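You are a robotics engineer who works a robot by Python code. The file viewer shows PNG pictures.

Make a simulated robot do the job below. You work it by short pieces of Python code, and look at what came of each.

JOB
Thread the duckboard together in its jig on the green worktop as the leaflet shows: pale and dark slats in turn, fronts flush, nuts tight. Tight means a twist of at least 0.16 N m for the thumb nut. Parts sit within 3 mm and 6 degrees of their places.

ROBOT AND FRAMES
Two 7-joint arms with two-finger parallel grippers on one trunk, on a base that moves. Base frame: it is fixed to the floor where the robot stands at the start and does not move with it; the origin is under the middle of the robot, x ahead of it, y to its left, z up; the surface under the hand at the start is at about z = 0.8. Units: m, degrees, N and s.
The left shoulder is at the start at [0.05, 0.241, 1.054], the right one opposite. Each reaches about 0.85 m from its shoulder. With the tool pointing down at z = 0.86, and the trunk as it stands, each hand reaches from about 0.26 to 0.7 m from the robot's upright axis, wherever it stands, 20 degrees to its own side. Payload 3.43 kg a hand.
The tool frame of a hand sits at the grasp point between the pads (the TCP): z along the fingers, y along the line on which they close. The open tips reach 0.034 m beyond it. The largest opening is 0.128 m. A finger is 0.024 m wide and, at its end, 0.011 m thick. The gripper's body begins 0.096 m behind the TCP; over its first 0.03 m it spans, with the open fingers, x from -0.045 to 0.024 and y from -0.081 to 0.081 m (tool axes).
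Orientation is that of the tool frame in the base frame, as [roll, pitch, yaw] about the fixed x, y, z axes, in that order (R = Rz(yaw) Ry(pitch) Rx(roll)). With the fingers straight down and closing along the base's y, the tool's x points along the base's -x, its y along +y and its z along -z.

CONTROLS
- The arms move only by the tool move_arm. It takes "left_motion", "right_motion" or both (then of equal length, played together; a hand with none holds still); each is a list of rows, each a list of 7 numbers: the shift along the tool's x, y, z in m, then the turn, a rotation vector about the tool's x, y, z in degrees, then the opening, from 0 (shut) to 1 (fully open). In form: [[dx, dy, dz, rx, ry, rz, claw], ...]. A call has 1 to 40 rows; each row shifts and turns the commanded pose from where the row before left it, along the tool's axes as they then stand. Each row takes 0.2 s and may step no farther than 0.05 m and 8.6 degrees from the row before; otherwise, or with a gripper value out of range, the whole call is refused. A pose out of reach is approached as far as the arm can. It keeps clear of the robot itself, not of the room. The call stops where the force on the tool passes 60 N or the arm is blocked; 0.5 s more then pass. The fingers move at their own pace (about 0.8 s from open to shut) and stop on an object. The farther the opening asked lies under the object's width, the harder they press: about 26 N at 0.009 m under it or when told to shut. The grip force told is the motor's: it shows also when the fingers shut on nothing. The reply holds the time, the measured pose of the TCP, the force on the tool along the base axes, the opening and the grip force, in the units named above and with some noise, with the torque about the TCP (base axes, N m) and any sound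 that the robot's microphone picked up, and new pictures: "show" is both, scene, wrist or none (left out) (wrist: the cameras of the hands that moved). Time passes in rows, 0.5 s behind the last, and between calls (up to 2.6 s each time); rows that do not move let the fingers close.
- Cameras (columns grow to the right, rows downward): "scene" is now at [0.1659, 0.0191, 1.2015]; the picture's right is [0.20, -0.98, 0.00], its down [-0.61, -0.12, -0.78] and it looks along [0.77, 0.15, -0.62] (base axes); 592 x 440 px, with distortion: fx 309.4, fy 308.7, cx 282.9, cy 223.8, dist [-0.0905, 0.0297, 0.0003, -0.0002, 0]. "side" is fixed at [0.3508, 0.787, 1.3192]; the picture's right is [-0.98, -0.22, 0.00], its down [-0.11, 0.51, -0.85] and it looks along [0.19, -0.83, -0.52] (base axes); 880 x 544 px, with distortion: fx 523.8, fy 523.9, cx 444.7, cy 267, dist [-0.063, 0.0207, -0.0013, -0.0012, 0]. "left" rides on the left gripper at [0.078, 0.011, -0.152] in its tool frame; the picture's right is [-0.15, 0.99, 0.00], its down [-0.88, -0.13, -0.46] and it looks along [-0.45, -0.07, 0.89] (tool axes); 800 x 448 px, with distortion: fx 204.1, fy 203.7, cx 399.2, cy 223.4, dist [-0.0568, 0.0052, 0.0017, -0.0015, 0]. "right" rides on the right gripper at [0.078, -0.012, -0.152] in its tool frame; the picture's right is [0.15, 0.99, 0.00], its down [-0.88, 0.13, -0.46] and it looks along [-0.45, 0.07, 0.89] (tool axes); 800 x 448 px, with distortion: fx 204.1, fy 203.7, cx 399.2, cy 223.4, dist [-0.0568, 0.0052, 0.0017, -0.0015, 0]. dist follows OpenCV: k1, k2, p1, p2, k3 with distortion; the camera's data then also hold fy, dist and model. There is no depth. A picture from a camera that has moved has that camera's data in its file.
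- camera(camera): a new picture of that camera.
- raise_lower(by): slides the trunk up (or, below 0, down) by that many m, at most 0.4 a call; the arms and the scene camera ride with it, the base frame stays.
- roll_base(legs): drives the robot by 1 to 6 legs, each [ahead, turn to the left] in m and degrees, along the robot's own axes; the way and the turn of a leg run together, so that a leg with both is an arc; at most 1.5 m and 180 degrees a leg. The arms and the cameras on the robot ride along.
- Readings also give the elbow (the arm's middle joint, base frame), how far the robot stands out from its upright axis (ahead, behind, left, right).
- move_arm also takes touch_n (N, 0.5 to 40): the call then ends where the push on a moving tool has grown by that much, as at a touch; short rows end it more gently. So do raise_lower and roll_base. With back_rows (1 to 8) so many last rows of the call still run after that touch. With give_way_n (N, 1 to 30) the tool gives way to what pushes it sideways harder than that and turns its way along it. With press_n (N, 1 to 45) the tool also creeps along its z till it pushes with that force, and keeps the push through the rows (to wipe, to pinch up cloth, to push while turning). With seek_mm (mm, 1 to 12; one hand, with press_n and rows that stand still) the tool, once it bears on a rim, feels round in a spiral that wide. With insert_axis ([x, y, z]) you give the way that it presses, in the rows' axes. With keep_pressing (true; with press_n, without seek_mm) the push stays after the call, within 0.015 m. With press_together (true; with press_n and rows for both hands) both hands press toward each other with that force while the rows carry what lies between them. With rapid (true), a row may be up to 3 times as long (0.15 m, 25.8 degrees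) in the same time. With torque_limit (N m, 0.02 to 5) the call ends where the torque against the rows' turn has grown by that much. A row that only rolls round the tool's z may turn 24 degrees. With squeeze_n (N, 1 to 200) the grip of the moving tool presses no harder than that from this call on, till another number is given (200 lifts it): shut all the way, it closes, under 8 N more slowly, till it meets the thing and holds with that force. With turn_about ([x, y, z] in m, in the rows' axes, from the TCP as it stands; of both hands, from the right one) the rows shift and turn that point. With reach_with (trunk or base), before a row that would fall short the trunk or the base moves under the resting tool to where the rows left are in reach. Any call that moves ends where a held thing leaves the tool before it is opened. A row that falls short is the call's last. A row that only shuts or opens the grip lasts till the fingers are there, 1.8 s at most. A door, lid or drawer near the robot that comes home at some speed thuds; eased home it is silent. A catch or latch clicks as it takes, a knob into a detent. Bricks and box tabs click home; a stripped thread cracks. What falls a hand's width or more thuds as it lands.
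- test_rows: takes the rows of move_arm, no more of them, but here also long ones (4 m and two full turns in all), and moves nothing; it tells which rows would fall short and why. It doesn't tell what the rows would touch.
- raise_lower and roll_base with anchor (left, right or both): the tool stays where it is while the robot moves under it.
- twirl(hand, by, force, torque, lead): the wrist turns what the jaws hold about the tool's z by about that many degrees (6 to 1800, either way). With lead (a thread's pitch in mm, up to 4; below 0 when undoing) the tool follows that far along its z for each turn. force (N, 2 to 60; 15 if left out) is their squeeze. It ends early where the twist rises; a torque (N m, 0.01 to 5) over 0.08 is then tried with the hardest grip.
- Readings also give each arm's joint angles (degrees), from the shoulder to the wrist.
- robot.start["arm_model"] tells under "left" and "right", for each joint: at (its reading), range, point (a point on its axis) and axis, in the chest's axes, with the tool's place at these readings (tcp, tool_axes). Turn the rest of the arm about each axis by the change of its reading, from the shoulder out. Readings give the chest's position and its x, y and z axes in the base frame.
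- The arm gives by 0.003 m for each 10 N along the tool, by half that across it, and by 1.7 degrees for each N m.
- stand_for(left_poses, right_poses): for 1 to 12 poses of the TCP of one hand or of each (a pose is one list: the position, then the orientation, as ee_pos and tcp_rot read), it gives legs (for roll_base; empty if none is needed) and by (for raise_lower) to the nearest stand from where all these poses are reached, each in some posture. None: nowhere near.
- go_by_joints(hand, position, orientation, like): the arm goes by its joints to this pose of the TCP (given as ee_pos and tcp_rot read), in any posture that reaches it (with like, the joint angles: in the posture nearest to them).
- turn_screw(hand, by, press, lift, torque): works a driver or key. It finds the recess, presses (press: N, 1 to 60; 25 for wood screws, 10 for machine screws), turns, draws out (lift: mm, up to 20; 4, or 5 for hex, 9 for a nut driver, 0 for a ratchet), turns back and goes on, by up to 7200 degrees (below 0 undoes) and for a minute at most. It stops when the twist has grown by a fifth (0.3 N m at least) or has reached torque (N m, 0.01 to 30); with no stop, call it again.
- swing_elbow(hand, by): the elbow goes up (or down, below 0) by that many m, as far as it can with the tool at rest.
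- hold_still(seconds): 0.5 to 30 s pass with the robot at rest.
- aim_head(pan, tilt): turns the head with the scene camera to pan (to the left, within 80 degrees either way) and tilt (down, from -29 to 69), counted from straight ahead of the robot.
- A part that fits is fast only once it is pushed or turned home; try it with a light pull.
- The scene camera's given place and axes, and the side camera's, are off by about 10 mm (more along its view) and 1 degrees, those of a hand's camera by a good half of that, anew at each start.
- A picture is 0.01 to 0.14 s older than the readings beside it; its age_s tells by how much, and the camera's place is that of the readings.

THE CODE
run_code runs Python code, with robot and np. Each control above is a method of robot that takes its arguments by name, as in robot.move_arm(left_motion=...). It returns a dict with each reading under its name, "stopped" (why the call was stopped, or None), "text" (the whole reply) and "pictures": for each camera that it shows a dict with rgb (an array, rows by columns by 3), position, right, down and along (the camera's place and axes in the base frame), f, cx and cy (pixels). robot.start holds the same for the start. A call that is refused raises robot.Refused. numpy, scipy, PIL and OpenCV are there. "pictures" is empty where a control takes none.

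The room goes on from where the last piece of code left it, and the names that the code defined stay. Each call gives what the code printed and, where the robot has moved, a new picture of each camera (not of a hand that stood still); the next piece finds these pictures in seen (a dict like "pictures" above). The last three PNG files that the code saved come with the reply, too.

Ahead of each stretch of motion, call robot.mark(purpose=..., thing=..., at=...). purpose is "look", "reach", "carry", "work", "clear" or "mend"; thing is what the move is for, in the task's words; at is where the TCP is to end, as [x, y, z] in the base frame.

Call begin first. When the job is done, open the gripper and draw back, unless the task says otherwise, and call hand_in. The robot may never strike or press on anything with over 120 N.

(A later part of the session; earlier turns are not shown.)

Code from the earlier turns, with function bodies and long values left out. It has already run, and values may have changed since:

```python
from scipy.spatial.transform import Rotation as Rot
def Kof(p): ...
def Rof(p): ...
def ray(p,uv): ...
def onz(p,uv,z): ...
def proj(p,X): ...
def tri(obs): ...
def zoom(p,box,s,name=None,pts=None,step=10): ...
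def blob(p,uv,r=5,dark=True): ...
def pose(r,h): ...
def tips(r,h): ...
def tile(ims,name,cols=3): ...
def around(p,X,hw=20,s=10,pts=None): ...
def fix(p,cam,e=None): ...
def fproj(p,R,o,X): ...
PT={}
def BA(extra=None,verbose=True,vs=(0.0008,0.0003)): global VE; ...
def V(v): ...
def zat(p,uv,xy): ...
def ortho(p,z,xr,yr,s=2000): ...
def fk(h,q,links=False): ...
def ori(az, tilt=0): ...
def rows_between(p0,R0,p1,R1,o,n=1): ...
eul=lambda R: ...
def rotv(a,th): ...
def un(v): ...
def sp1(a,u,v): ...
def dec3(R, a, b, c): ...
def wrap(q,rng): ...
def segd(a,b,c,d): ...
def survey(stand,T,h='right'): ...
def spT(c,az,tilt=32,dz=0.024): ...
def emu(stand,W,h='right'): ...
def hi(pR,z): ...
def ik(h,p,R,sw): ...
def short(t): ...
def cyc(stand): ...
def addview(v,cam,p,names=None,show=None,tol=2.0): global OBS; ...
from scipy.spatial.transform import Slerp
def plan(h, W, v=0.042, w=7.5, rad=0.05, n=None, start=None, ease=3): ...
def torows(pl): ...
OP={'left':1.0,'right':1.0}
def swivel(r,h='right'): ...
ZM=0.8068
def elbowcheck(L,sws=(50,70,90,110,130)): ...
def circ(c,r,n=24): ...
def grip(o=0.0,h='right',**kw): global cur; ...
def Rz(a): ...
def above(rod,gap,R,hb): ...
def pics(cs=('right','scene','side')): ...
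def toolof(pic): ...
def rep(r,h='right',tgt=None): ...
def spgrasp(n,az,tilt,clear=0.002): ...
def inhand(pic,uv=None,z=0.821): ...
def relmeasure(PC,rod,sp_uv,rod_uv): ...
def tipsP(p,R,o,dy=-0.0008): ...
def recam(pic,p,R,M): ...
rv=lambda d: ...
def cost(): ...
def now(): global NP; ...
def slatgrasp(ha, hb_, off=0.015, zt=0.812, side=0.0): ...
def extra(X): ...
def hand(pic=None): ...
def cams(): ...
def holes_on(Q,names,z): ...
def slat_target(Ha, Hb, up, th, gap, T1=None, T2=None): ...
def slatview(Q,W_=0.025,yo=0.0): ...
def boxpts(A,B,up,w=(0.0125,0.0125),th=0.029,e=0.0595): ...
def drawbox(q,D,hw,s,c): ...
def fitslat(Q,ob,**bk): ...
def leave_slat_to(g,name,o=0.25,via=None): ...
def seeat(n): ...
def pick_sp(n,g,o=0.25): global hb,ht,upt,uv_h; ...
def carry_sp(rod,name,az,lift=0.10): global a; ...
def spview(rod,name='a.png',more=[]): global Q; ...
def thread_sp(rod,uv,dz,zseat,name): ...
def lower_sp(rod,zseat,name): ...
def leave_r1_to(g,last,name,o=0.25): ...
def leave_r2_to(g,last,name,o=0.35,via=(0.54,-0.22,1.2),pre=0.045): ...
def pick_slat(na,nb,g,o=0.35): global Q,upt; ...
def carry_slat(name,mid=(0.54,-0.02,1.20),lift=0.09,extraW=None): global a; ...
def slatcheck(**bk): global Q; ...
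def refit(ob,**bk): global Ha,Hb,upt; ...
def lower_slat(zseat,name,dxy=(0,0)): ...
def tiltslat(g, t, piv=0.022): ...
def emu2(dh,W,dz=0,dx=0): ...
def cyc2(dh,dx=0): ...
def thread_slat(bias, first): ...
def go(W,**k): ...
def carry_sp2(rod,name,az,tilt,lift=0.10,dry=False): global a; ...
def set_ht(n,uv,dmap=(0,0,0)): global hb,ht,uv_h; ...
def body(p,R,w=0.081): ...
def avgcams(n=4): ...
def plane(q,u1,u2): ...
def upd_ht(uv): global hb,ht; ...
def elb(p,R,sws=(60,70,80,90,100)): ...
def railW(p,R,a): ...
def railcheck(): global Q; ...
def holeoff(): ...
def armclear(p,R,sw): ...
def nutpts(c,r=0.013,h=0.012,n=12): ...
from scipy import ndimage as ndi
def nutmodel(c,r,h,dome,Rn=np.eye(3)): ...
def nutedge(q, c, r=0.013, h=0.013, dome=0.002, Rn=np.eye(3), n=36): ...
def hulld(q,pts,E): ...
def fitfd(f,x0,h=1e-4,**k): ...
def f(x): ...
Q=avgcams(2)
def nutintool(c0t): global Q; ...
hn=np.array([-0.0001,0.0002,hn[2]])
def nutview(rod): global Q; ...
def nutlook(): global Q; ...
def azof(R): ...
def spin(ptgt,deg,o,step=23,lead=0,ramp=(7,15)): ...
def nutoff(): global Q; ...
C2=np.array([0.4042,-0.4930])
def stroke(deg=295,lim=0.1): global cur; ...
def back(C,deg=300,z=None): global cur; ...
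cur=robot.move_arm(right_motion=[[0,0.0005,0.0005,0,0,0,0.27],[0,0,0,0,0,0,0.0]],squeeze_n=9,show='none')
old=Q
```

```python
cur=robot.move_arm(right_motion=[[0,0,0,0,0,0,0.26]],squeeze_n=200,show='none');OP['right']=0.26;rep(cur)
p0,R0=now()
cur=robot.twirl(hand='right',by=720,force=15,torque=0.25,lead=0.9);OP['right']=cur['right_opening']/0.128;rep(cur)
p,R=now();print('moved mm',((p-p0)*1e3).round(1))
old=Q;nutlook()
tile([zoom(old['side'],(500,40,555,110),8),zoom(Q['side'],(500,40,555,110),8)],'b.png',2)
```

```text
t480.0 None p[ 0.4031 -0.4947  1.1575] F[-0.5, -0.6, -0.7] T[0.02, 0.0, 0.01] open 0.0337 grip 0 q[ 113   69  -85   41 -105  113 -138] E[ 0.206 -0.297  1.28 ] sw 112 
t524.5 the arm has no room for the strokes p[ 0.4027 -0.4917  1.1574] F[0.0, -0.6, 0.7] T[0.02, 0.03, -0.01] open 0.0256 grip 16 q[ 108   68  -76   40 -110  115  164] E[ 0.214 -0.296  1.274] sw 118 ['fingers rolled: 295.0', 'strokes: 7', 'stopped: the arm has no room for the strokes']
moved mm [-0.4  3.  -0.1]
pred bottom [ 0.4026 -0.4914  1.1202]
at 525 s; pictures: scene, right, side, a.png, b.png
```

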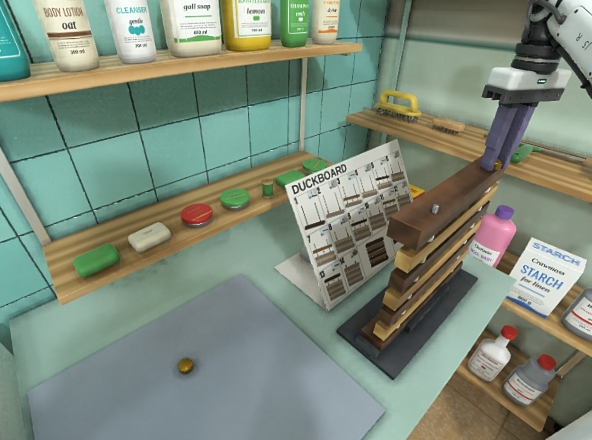

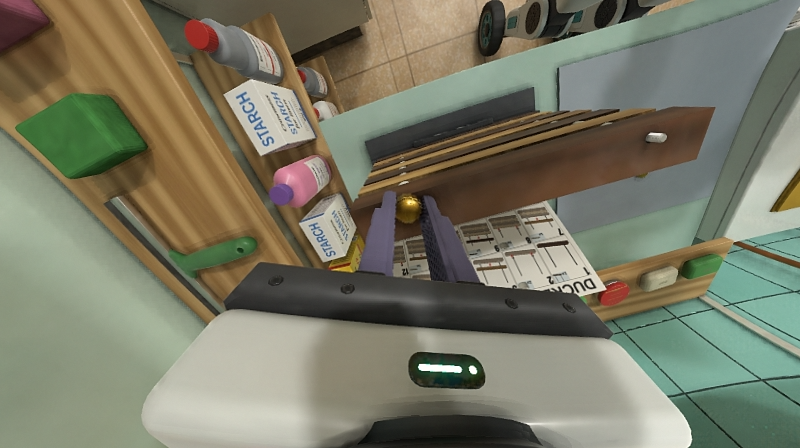

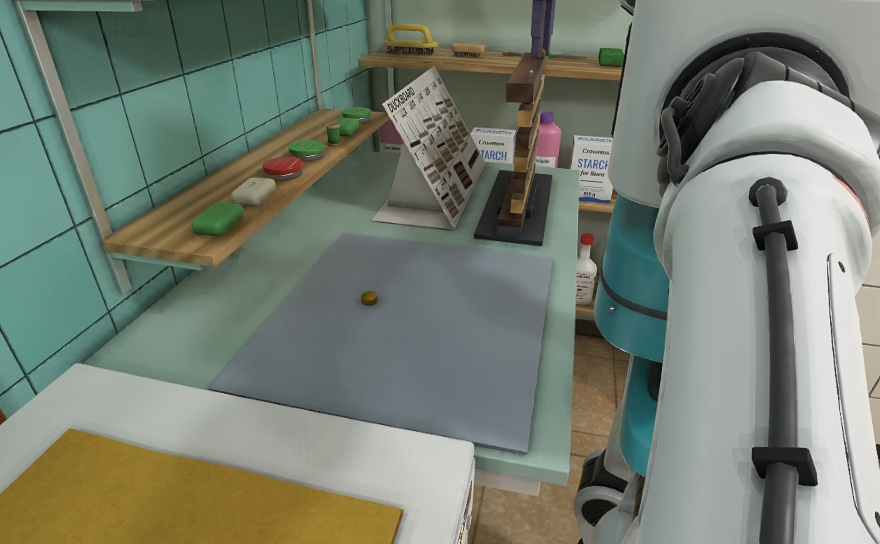

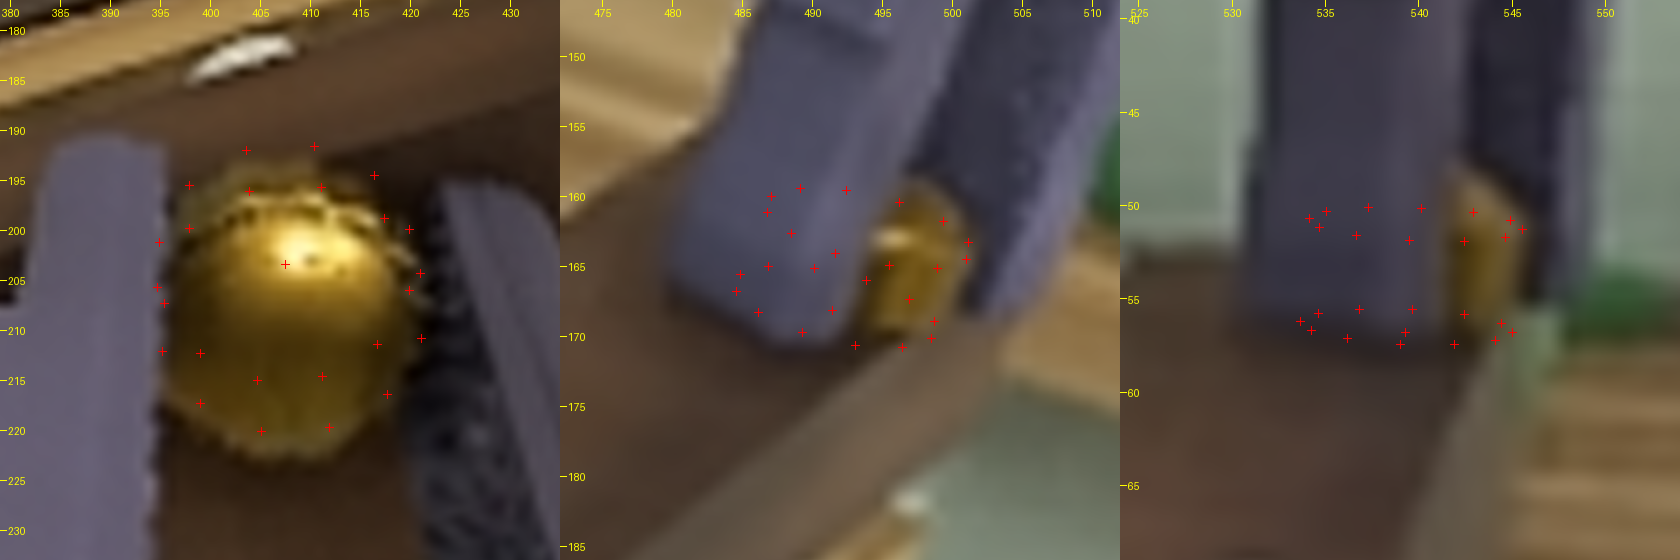

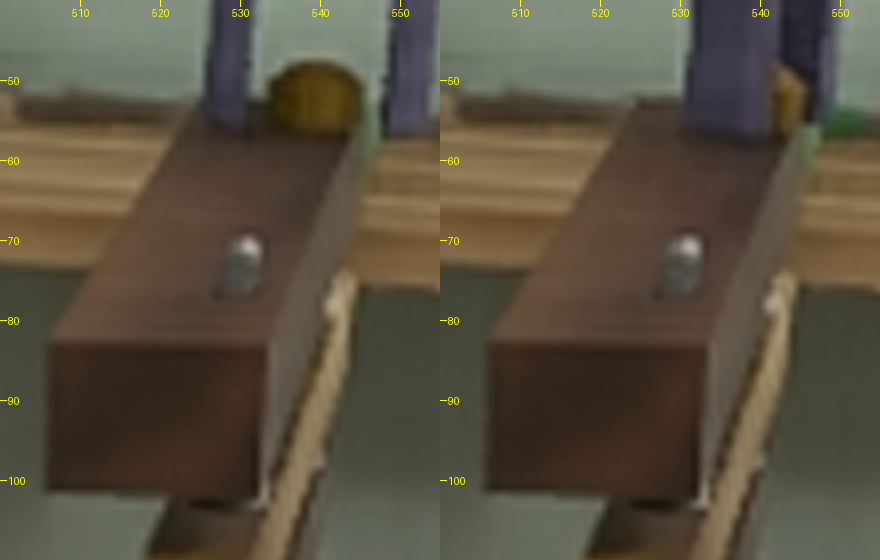

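```python
back(np.array([0.4040,-0.4925]),305,z=1.1570)
nutlook()
tile([zoom(old['side'],(525,40,555,65),18),zoom(Q['side'],(525,40,555,65),18),zoom(old['scene'],(478,152,508,177),18),zoom(Q['scene'],(478,152,508,177),18)],'b.png',2)
```

```text
t528.8 None p[ 0.404  -0.4928  1.1562] F[0.3, 0.4, -0.9] T[-0.03, 0.01, 0.04] open 0.0395 grip 0 q[ 113   69  -85   42 -105  113 -140] E[ 0.204 -0.298  1.28 ] sw 112 
pred bottom [ 0.4043 -0.4928  1.119 ]
at 529 s; pictures: scene, right, side, a.png, b.png
```

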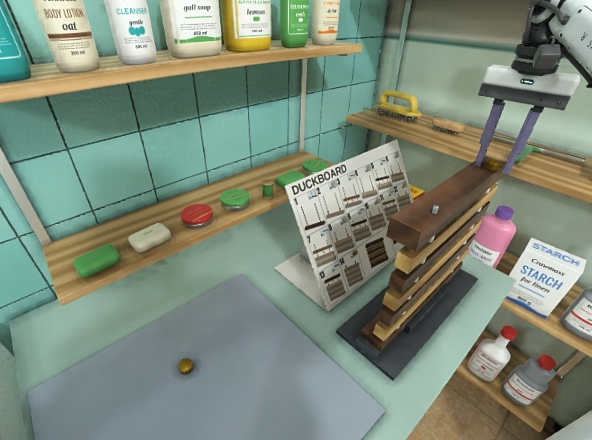

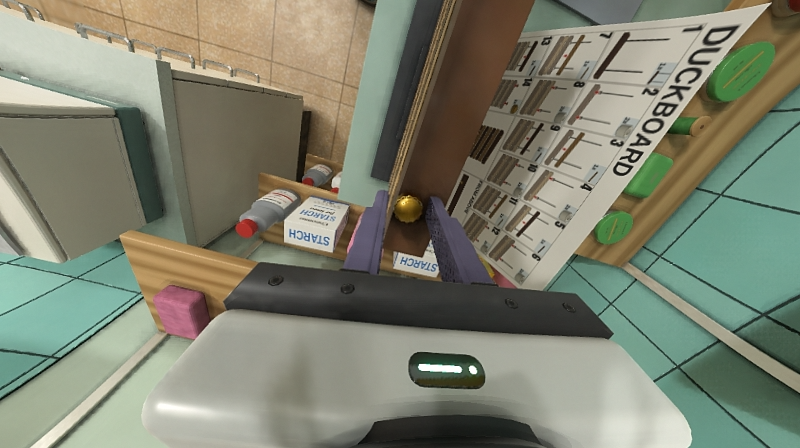

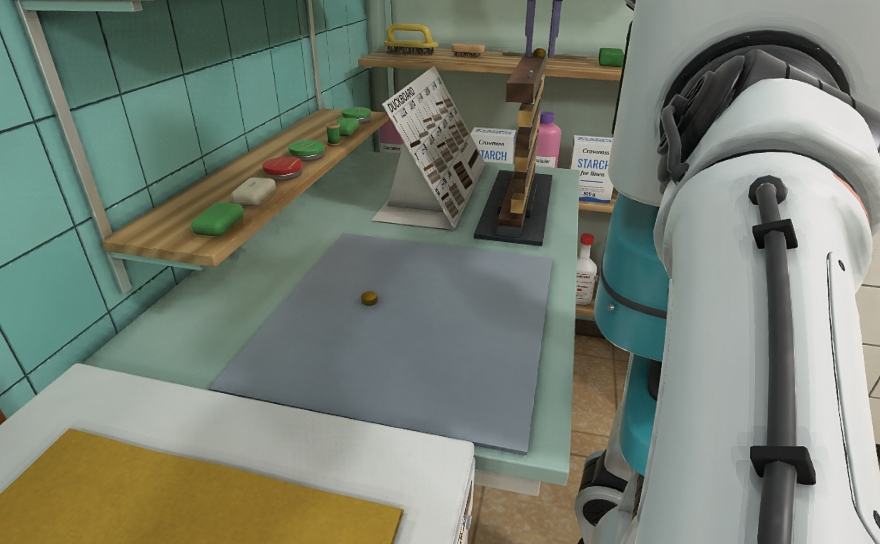

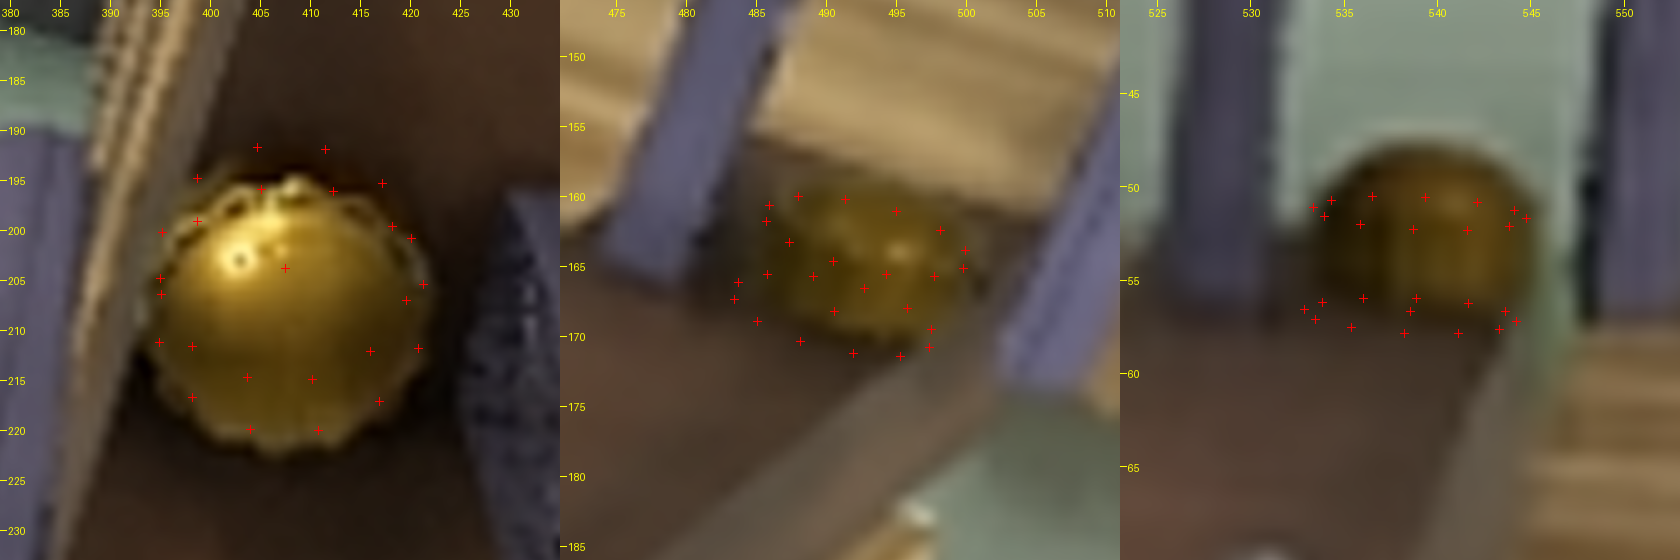

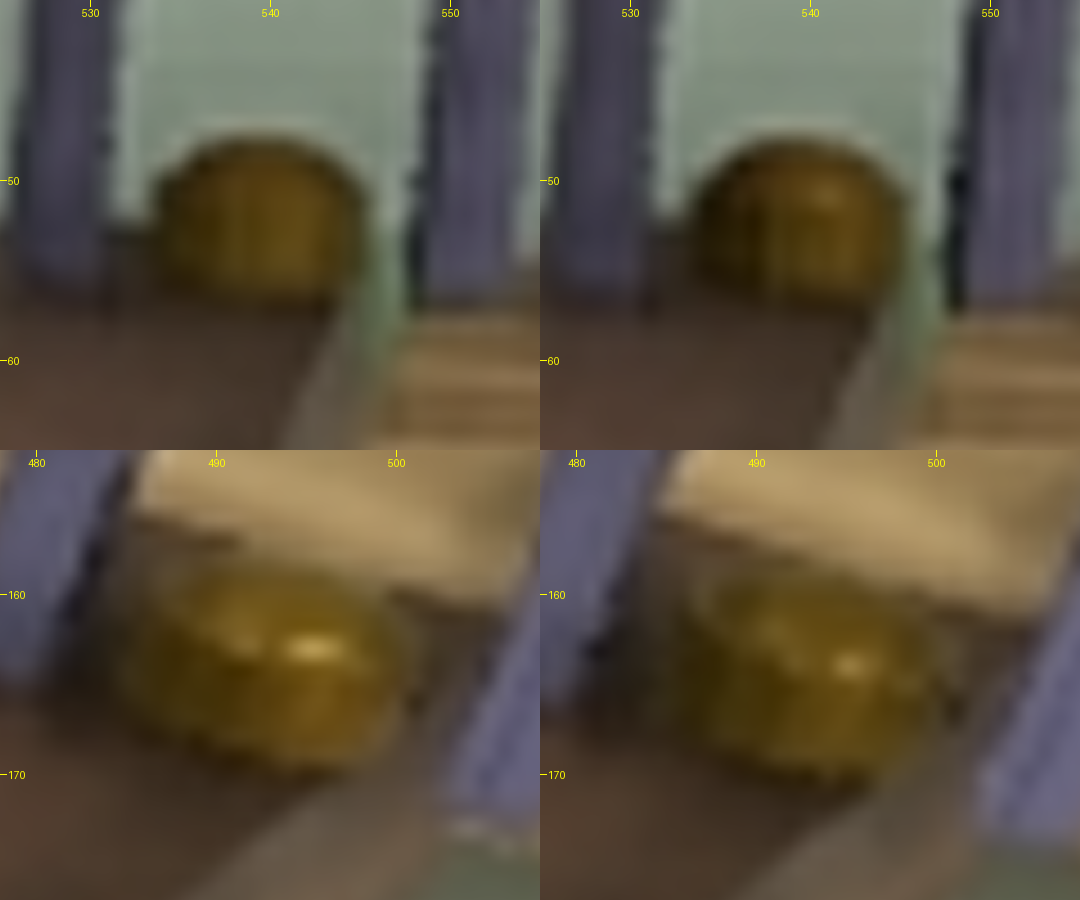

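```python
p,R=now();r=R.T@np.array([-0.0004,-0.001,0.0006])
cur=robot.move_arm(right_motion=[[float(r[0]),float(r[1]),float(r[2]),0,0,0,0.27],[0,0,0,0,0,0,0.0],[0,0,0,0,0,0,0.0],[0,0,0,0,0,0,0.0]],squeeze_n=200,show='none');OP['right']=0;rep(cur)
A=avgcams(3)['right'];p0,R0=now()
cur=robot.move_arm(right_motion=[[0,0,0,0,0,2.0,0]]*20+[[0]*7]*3,torque_limit=0.2,show='none');rep(cur)
p,R=now();print('turned',(azof(R0)-azof(R))%360)
B=avgcams(3)['right']
tile([zoom(A,(385,185,430,230),14),zoom(B,(385,185,430,230),14)],'a.png',2)
```

```text
t530.1 None p[ 0.4038 -0.494   1.1566] F[-0.8, -0.3, -0.1] T[0.03, 0.0, 0.04] open 0.0259 grip 26 q[ 113   69  -85   40 -105  113 -140] E[ 0.208 -0.297  1.28 ] sw 113 
t531.0 stopped in row 3 (right hand): the torque grew by the amount asked; the commanded pose is now the measured one p[ 0.4037 -0.4937  1.1566] F[0.8, 0.1, 0.4] T[-0.04, 0.03, -0.25] open 0.0259 grip 26 q[ 113   69  -85   41 -105  113 -139] E[ 0.21  -0.294  1.279] sw 114 ['stopped in row 3 (right hand): the torque grew by the amount asked; the commanded pose is now the measured one']
turned 1.6000000000000085
at 531 s; pictures: scene, right, side, a.png
```

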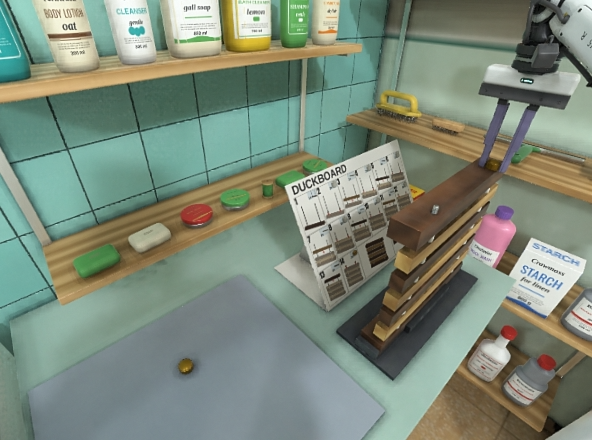

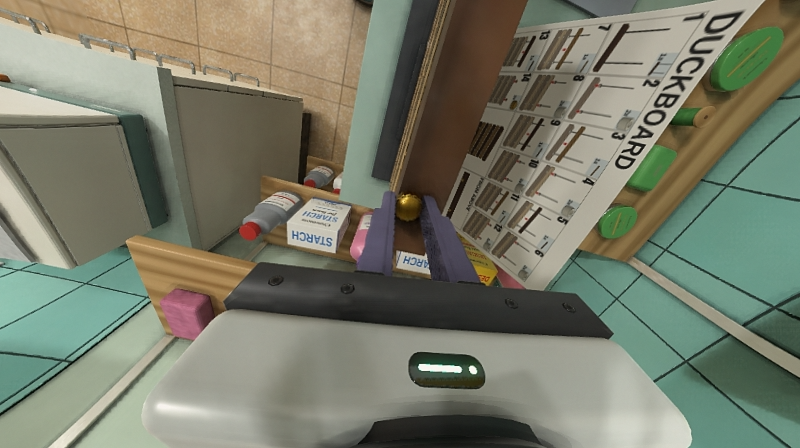

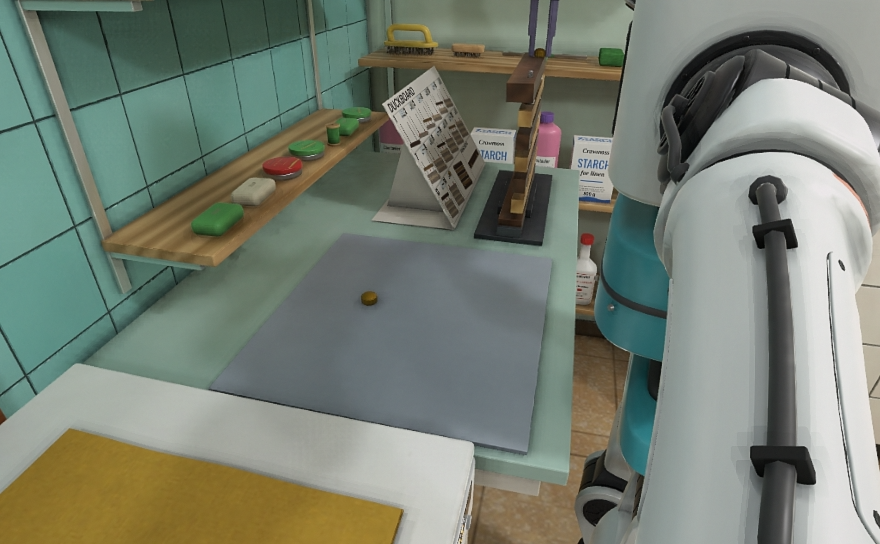

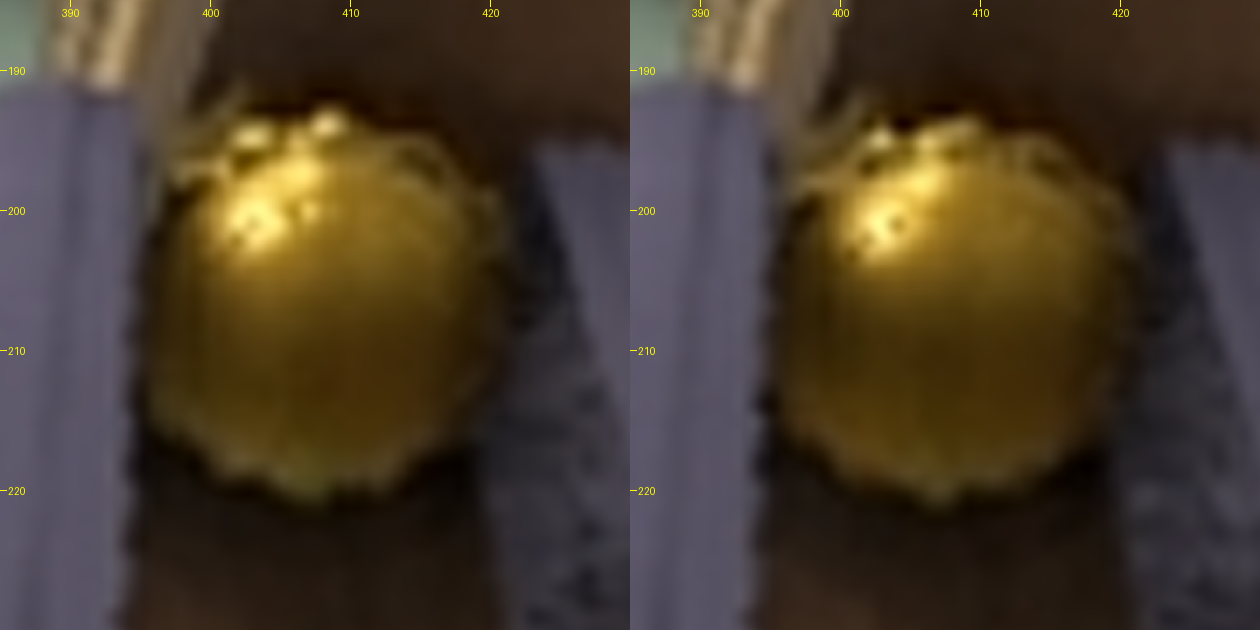

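```python
Qn=avgcams(8)
def gam(q,g=0.6):
    q=dict(q);q['rgb']=(255*(q['rgb']/255.)**g).astype(np.uint8);return q
A_=np.r_[PT['R1t'][:2],1.1195];B_=np.r_[PT['R2t'][:2],1.1195]
D=boxpts(A_,B_,np.array([0,0,1.]),w=(0.0125,0.0375),th=0.035)
P=np.array([D[k] for k in D if len(k)==3])
i1=zoom(gam(Qn['side']),(500,42,552,132),11,pts=proj(Qn['side'],P),step=5)
i2=zoom(gam(Qn['scene']),(380,145,515,265),8,pts=proj(Qn['scene'],P),step=10)
tile([i1,i2],'a.png',2)
print({k:proj(Qn['side'],D[k]).round(1) for k in D});print({k:proj(Qn['scene'],D[k]).round(1) for k in D})
```

```text
{'a': array([529.9,  77.1]), 'a_bot': array([528.4,  95.7]), 'aft': array([534.,  84.]), 'afb': array([532.3, 103.5]), 'akt': array([506.6,  82.3]), 'akb': array([505.4, 101.6]), 'b': array([538.8,  56.7]), 'b_bot': array([537.4,  72.4]), 'bft': array([545.8,  53. ]), 'bfb': array([544.3,  68.1]), 'bkt': array([524.9,  51.8]), 'bkb': array([523.8,  66.9])}
{'a': array([433.4, 212.8]), 'a_bot': array([427. , 231.3]), 'aft': array([421.3, 232.5]), 'afb': array([414.8, 251.8]), 'akt': array([390.2, 216.7]), 'akb': array([385.5, 235.5]), 'b': array([490.8, 168.3]), 'b_bot': array([484.2, 184. ]), 'bft': array([507.3, 162.4]), 'bfb': array([500.6, 177.6]), 'bkt': array([482.7, 154.5]), 'bkb': array([477. , 169.3])}
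at 531 s; pictures: none, as the robot has not moved
```

```python
i1.save('c.png');i2.save('d.png');print(i1.size,i2.size)
```

```text
(572, 990) (1080, 960)
at 531 s; pictures: c.png, d.png
```

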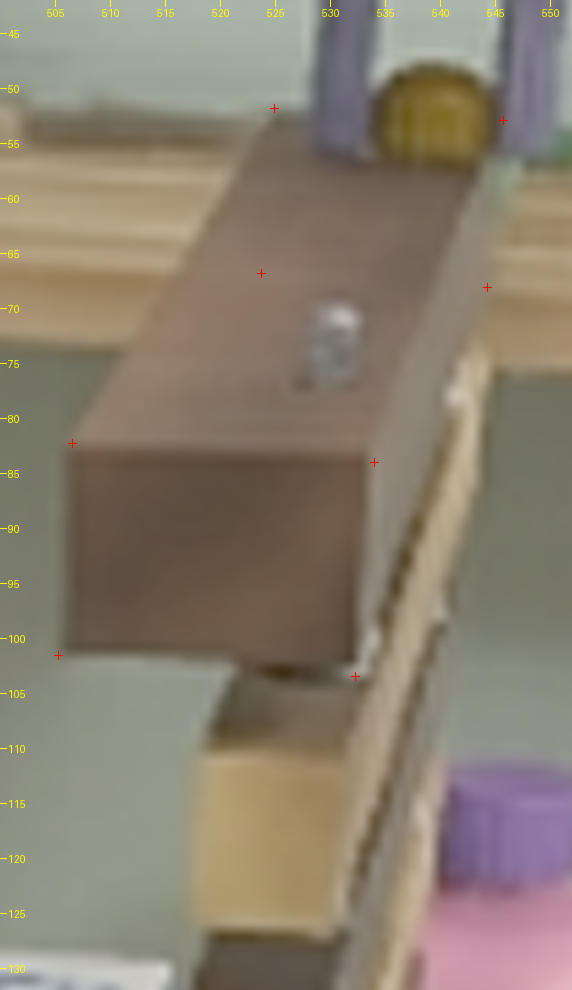

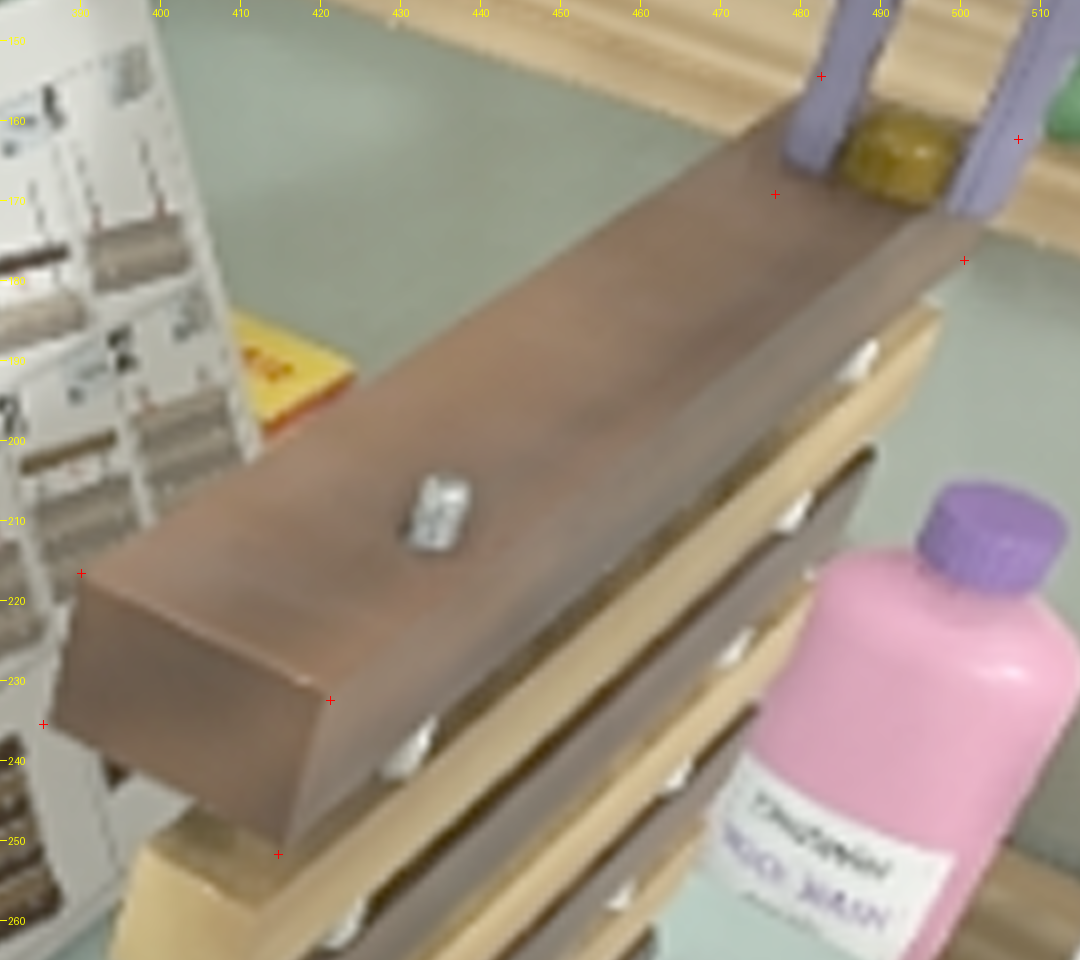

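```python
p0,R0=now()
cur=robot.move_arm(right_motion=[[0,0,0,0,0,0.5,0]]*2+[[0]*7]*4,show='none');rep(cur)
p,R=now();print('turned',(azof(R0)-azof(R)+180)%360-180);print([l for l in cur['text'].split('\n') if 'ft_' in l or 'mean' in l or 'sound' in l])
```

```text
t532.3 None p[ 0.4038 -0.4937  1.1566] F[-1.3, -0.4, -0.1] T[-0.03, 0.01, 0.22] open 0.0259 grip 26 q[ 113   69  -85   41 -105  113 -138] E[ 0.21  -0.294  1.279] sw 114 
turned 0.19999999999998863
['left_ee_pos: [0.1328, 0.7416, 0.6783]', 'left_tcp_rot: [179.8, 0.1, -144.7]', 'left_ft_force: [-0.2, -0.1, 0.3]', 'left_mean force: [-0.11, -0.2, 0.08]', 'left_ft_torque: [-0.02, 0.01, 0.0]', 'left_opening: 0.1279', 'left_gripper_force: 0.1', 'left_joint angles: [21.0, 81.5, -140.3, 100.4, 121.3, 34.3, 16.8]', 'left_elbow: [0.2905, 0.7766, 1.168]', 'right_ft_force: [-1.3, -0.4, -0.1]', 'right_mean force: [0.06, -0.77, 0.38]', 'right_ft_torque: [-0.03, 0.01, 0.22]']
at 532 s; pictures: scene, side
```

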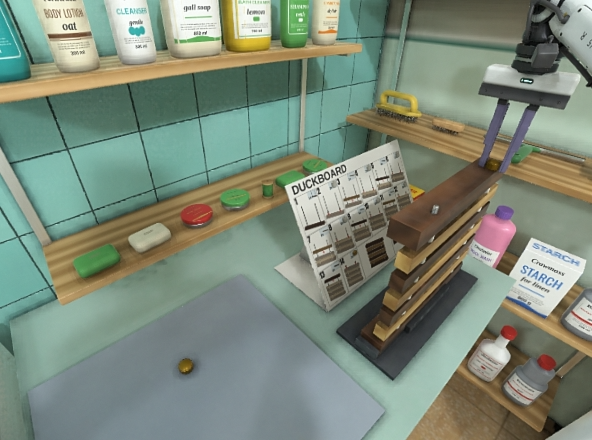

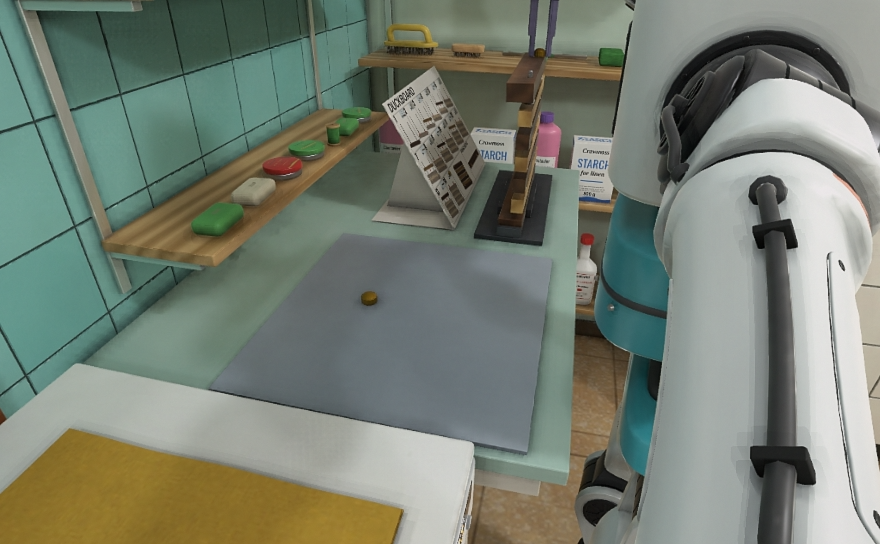

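```python
p0,R0=now()
cur=robot.move_arm(right_motion=[[0,0,0,0,0,0.25,0]]*2+[[0]*7]*3,show='none');rep(cur)
p,R=now();print('turned',(azof(R0)-azof(R)+180)%360-180)
```

```text
t533.4 None p[ 0.4038 -0.4936  1.1566] F[0.0, 0.9, -1.2] T[-0.03, 0.03, 0.2] open 0.0259 grip 26 q[ 113   69  -85   41 -105  113 -138] E[ 0.21  -0.294  1.279] sw 114 
turned 0.6000000000000227
at 533 s; pictures: scene, side
```

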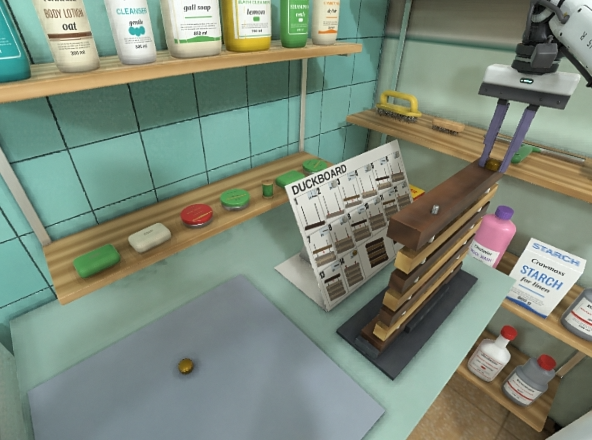

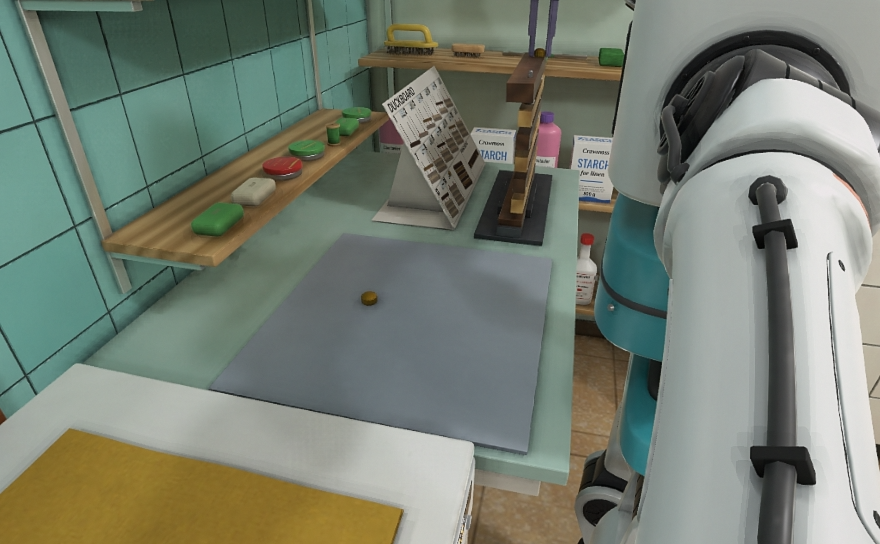

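```python
A=avgcams(4);p0,R0=now()
cur=robot.move_arm(right_motion=[[0,0,0,0,0,1.5,0]]*8+[[0]*7]*2,torque_limit=0.16,show='none');rep(cur)
p,R=now();print('turned',(azof(R0)-azof(R)+180)%360-180)
B=avgcams(4)
def ribs(q):
    # brightness round the rim of the nut, by angle in the tool frame
    p,R=pose(cur,'right');t=np.radians(np.arange(0,360,2.))
    X=np.array([[0.0128*np.cos(a),0.0128*np.sin(a),hn[2]-0.0135] for a in t])
    uv=proj(Bq,p+X@R.T);return ndi.map_coordinates(q['rgb'].astype(float).mean(2),[uv[:,1],uv[:,0]],order=1)
Bq=B['right']
tile([zoom(gam(A['right']),(385,185,430,230),14),zoom(gam(B['right']),(385,185,430,230),14)],'c.png',2)
```

```text
t535.5 None p[ 0.4034 -0.4935  1.1566] F[0.8, 0.3, 0.0] T[-0.02, 0.03, 0.06] open 0.0255 grip 26 q[ 112   69  -84   41 -106  113 -125] E[ 0.207 -0.298  1.279] sw 113 
turned 12.300000000000011
at 536 s; pictures: scene, right, side, c.png
```

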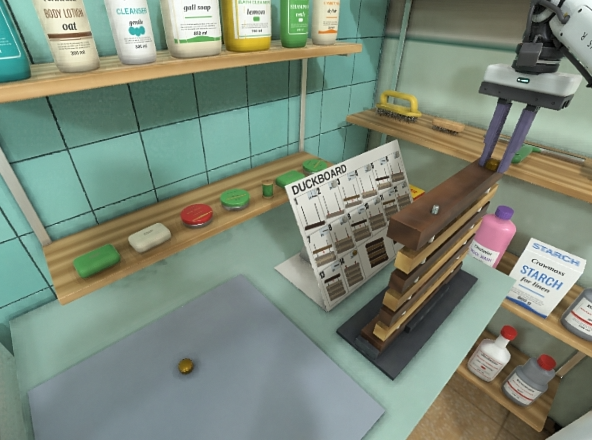

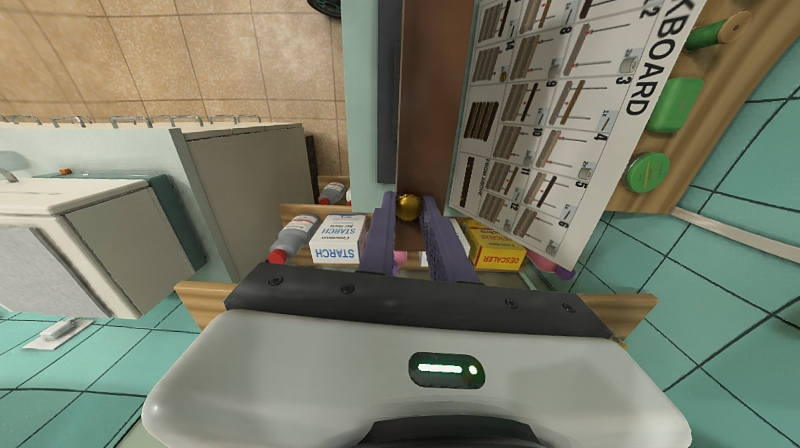

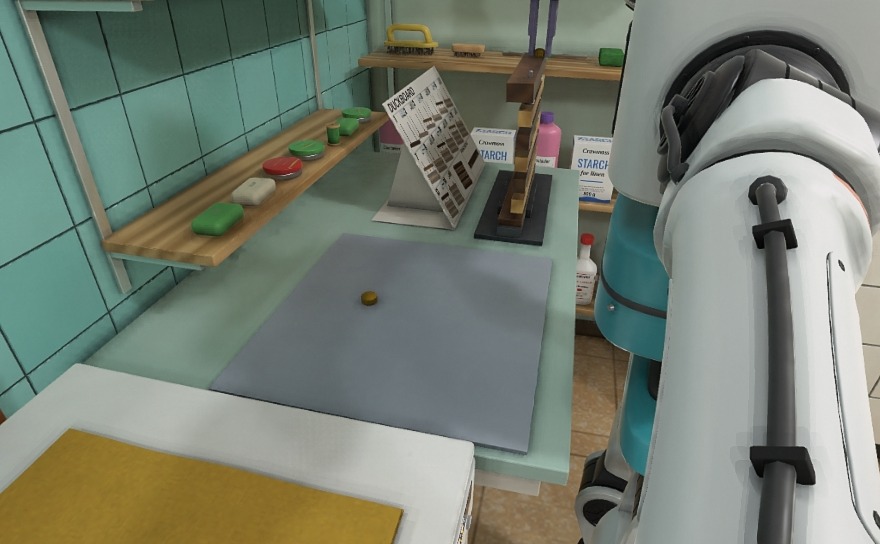

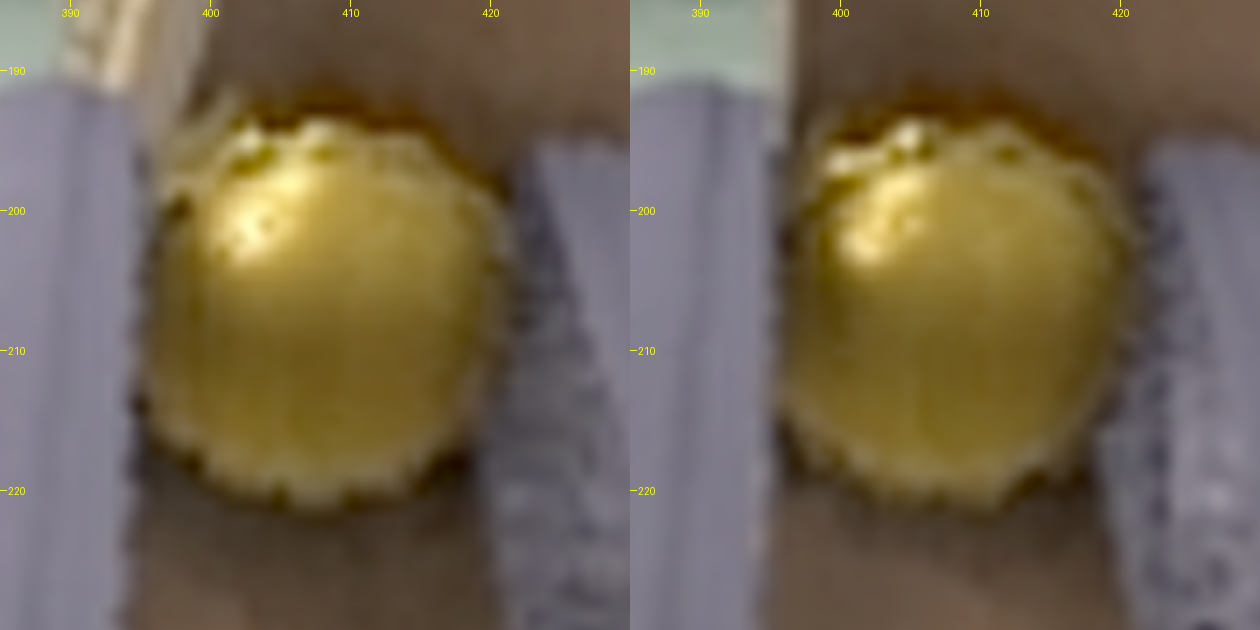

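```python
Qt1=Qn
q=Qn['scene'];c0=np.r_[PT['N1'][:2],ZM]
for q in(Qn['scene'],Qn['side']):
    E=nutedge(q,c0,h=0.012);s=fitfd(lambda x:hulld(q,nutmodel(np.r_[x[:2],ZM],x[2],0.012,0.002),E),np.r_[c0[:2],0.013]);print(s.x)
PT['N1']=np.r_[s.x[:2],0.813]
gN=(np.r_[PT['N1'][:2],0.843],ori(-75))
p,R=now();sl=Slerp([0,1],Rot.from_matrix([R,gN[1]]))
robot.mark(purpose='clear',thing='first thumb nut',at=[p[0],p[1],1.21])
grip(0.33)
robot.mark(purpose='reach',thing='second thumb nut',at=list(gN[0]))
p,R=now()
W=[((p[0],p[1]+0.004,1.205),R,0.33,0.022),((0.53,-0.20,1.20),sl(0.4).as_matrix(),0.33,0.1),(gN[0]+[-0.015,-0.02,0.17],gN[1],0.33,0.08),(gN[0]+[0,0,0.042],gN[1],0.33)]
pl=plan('right',W,ease=4);print(len(pl[1]),elbowcheck(pl[1],(70,80,90,100,110)))
go(W,ease=4,hold=1,minclear=0.08)
Q=avgcams(3);q=Q['right'];c0=np.r_[PT['N1'][:2],ZM];E=nutedge(q,c0,h=0.012)
s=fitfd(lambda x:hulld(q,nutmodel(np.r_[x[:2],ZM],x[2],0.012,0.002),E),np.r_[c0[:2],0.013]);print(s.x,len(E),s.fun.std())
p,R=now();sw=swivel(cur)[3];print('clear at grasp',armclear(*gN,sw),armclear(*gN,sw+10))
tile([zoom(q,np.r_[E.mean(0)-20,E.mean(0)+20],12,pts=E,step=5),zoom(gam(Q['side']),(500,42,552,112),9),zoom(gam(Q['scene']),(472,150,512,190),14)],'c.png',3)
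```

```text
[0.6257 0.1027 0.012 ]
[0.626  0.1026 0.0118]
t536.3 None p[ 0.4035 -0.4935  1.1566] F[-0.8, 0.1, 0.2] T[0.01, -0.01, 0.0] open 0.0425 grip 0 q[ 112   69  -84   41 -106  113 -125] E[ 0.207 -0.298  1.279] sw 113 
23 {70: np.float64(0.143), 80: np.float64(0.116), 90: np.float64(0.095), 100: np.float64(0.08), 110: np.float64(0.069)}
t541.3 None p[0.6284 0.1021 0.8877] F[-0.3, 0.1, -0.5] T[0.01, -0.04, 0.01] open 0.0425 grip 0 q[  90   13 -111   75  -84   70  -55] E[ 0.434 -0.106  1.224] sw 73 err mm [ 2.4 -0.5  2.7] deg [ 0.32 -0.02 -0.2 ] 
[0.6253 0.1027 0.0126] 36 0.30619916525566143
clear at grasp 0.123 0.103
at 541 s; pictures: scene, right, side, c.png
```

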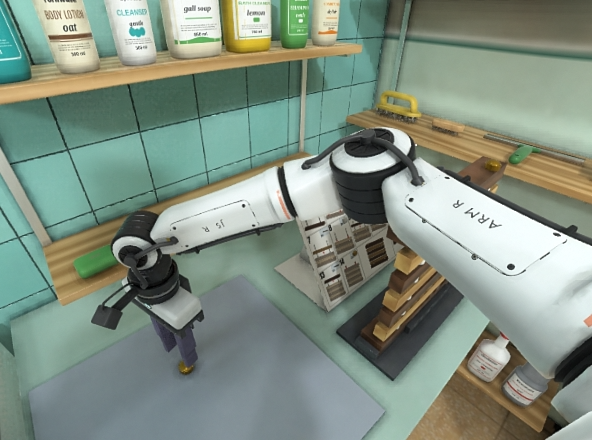

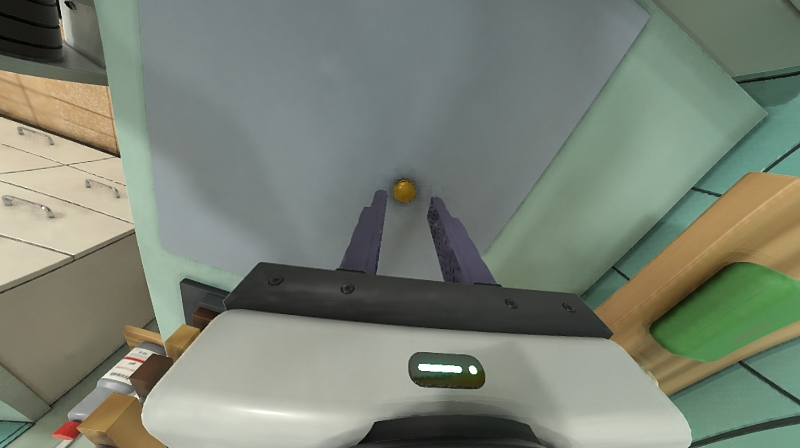

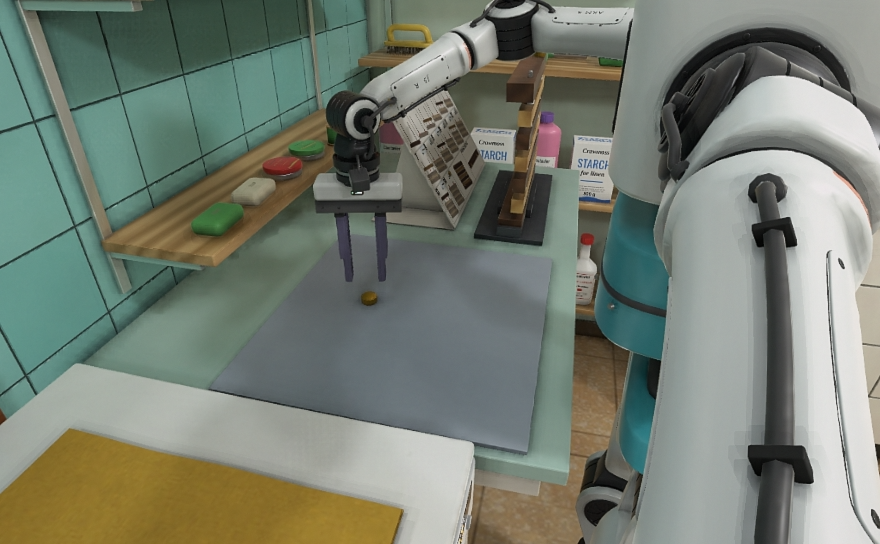

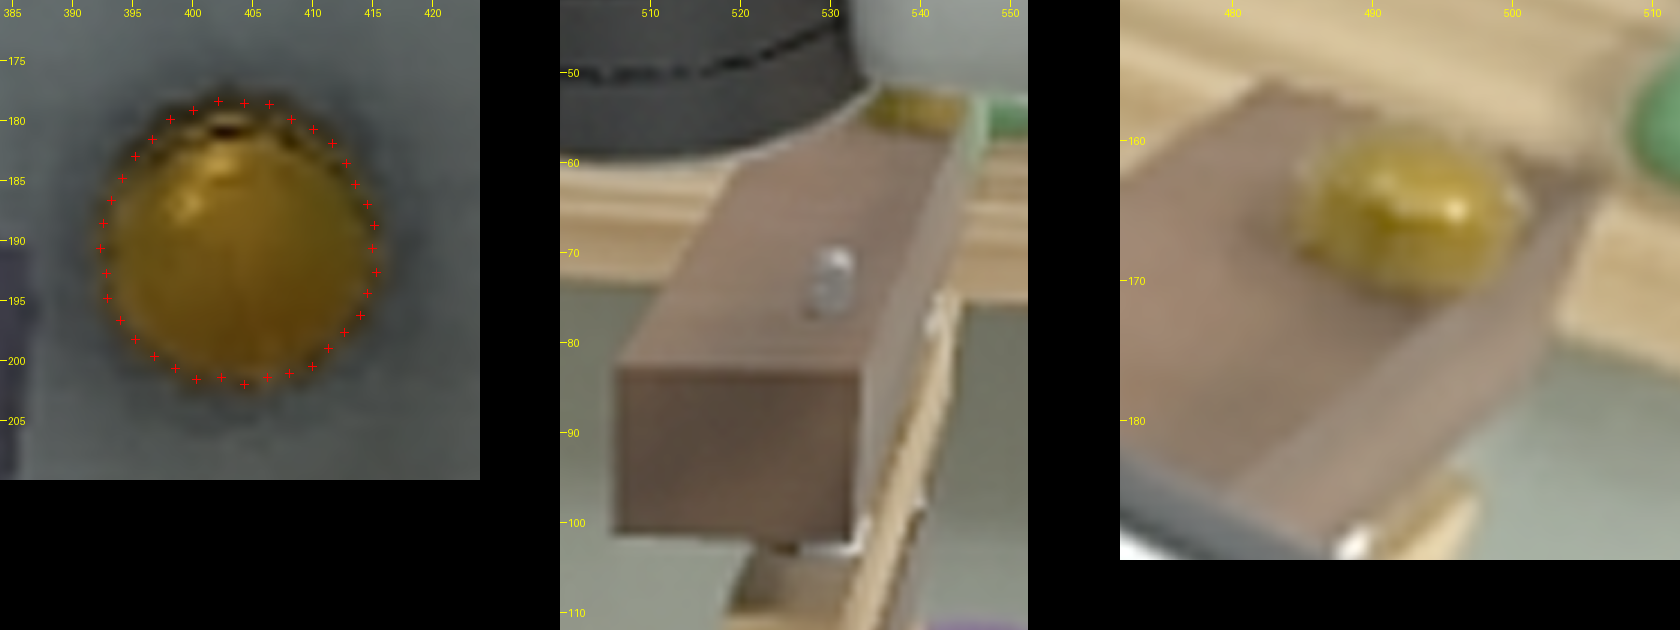

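```python
PT['N1']=np.r_[s.x[:2],0.813];gN=(np.r_[PT['N1'][:2],0.8432],ori(-75))
go([(gN[0]+[0,0,0.022],gN[1],0.33,0.008),(gN[0],gN[1],0.33)],v=0.011,ease=2,minclear=0.06)
p,R=now();c,im=nutintool(np.array([0,0,p[2]-ZM]));im.save('c.png')
```

```text
t542.7 None p[0.627  0.1036 0.8423] F[0.2, 0.9, 0.1] T[0.01, 0.04, -0.01] open 0.0425 grip 0 q[  86   12 -113   72  -87   66  -54] E[ 0.434 -0.094  1.2  ] sw 72 err mm [ 1.7  0.9 -0.9] deg [-0.02 -0.32 -0.2 ] 
nut in tool mm [-0.45 -1.13 12.75] 36 0.34
at 543 s; pictures: scene, right, side, c.png
```

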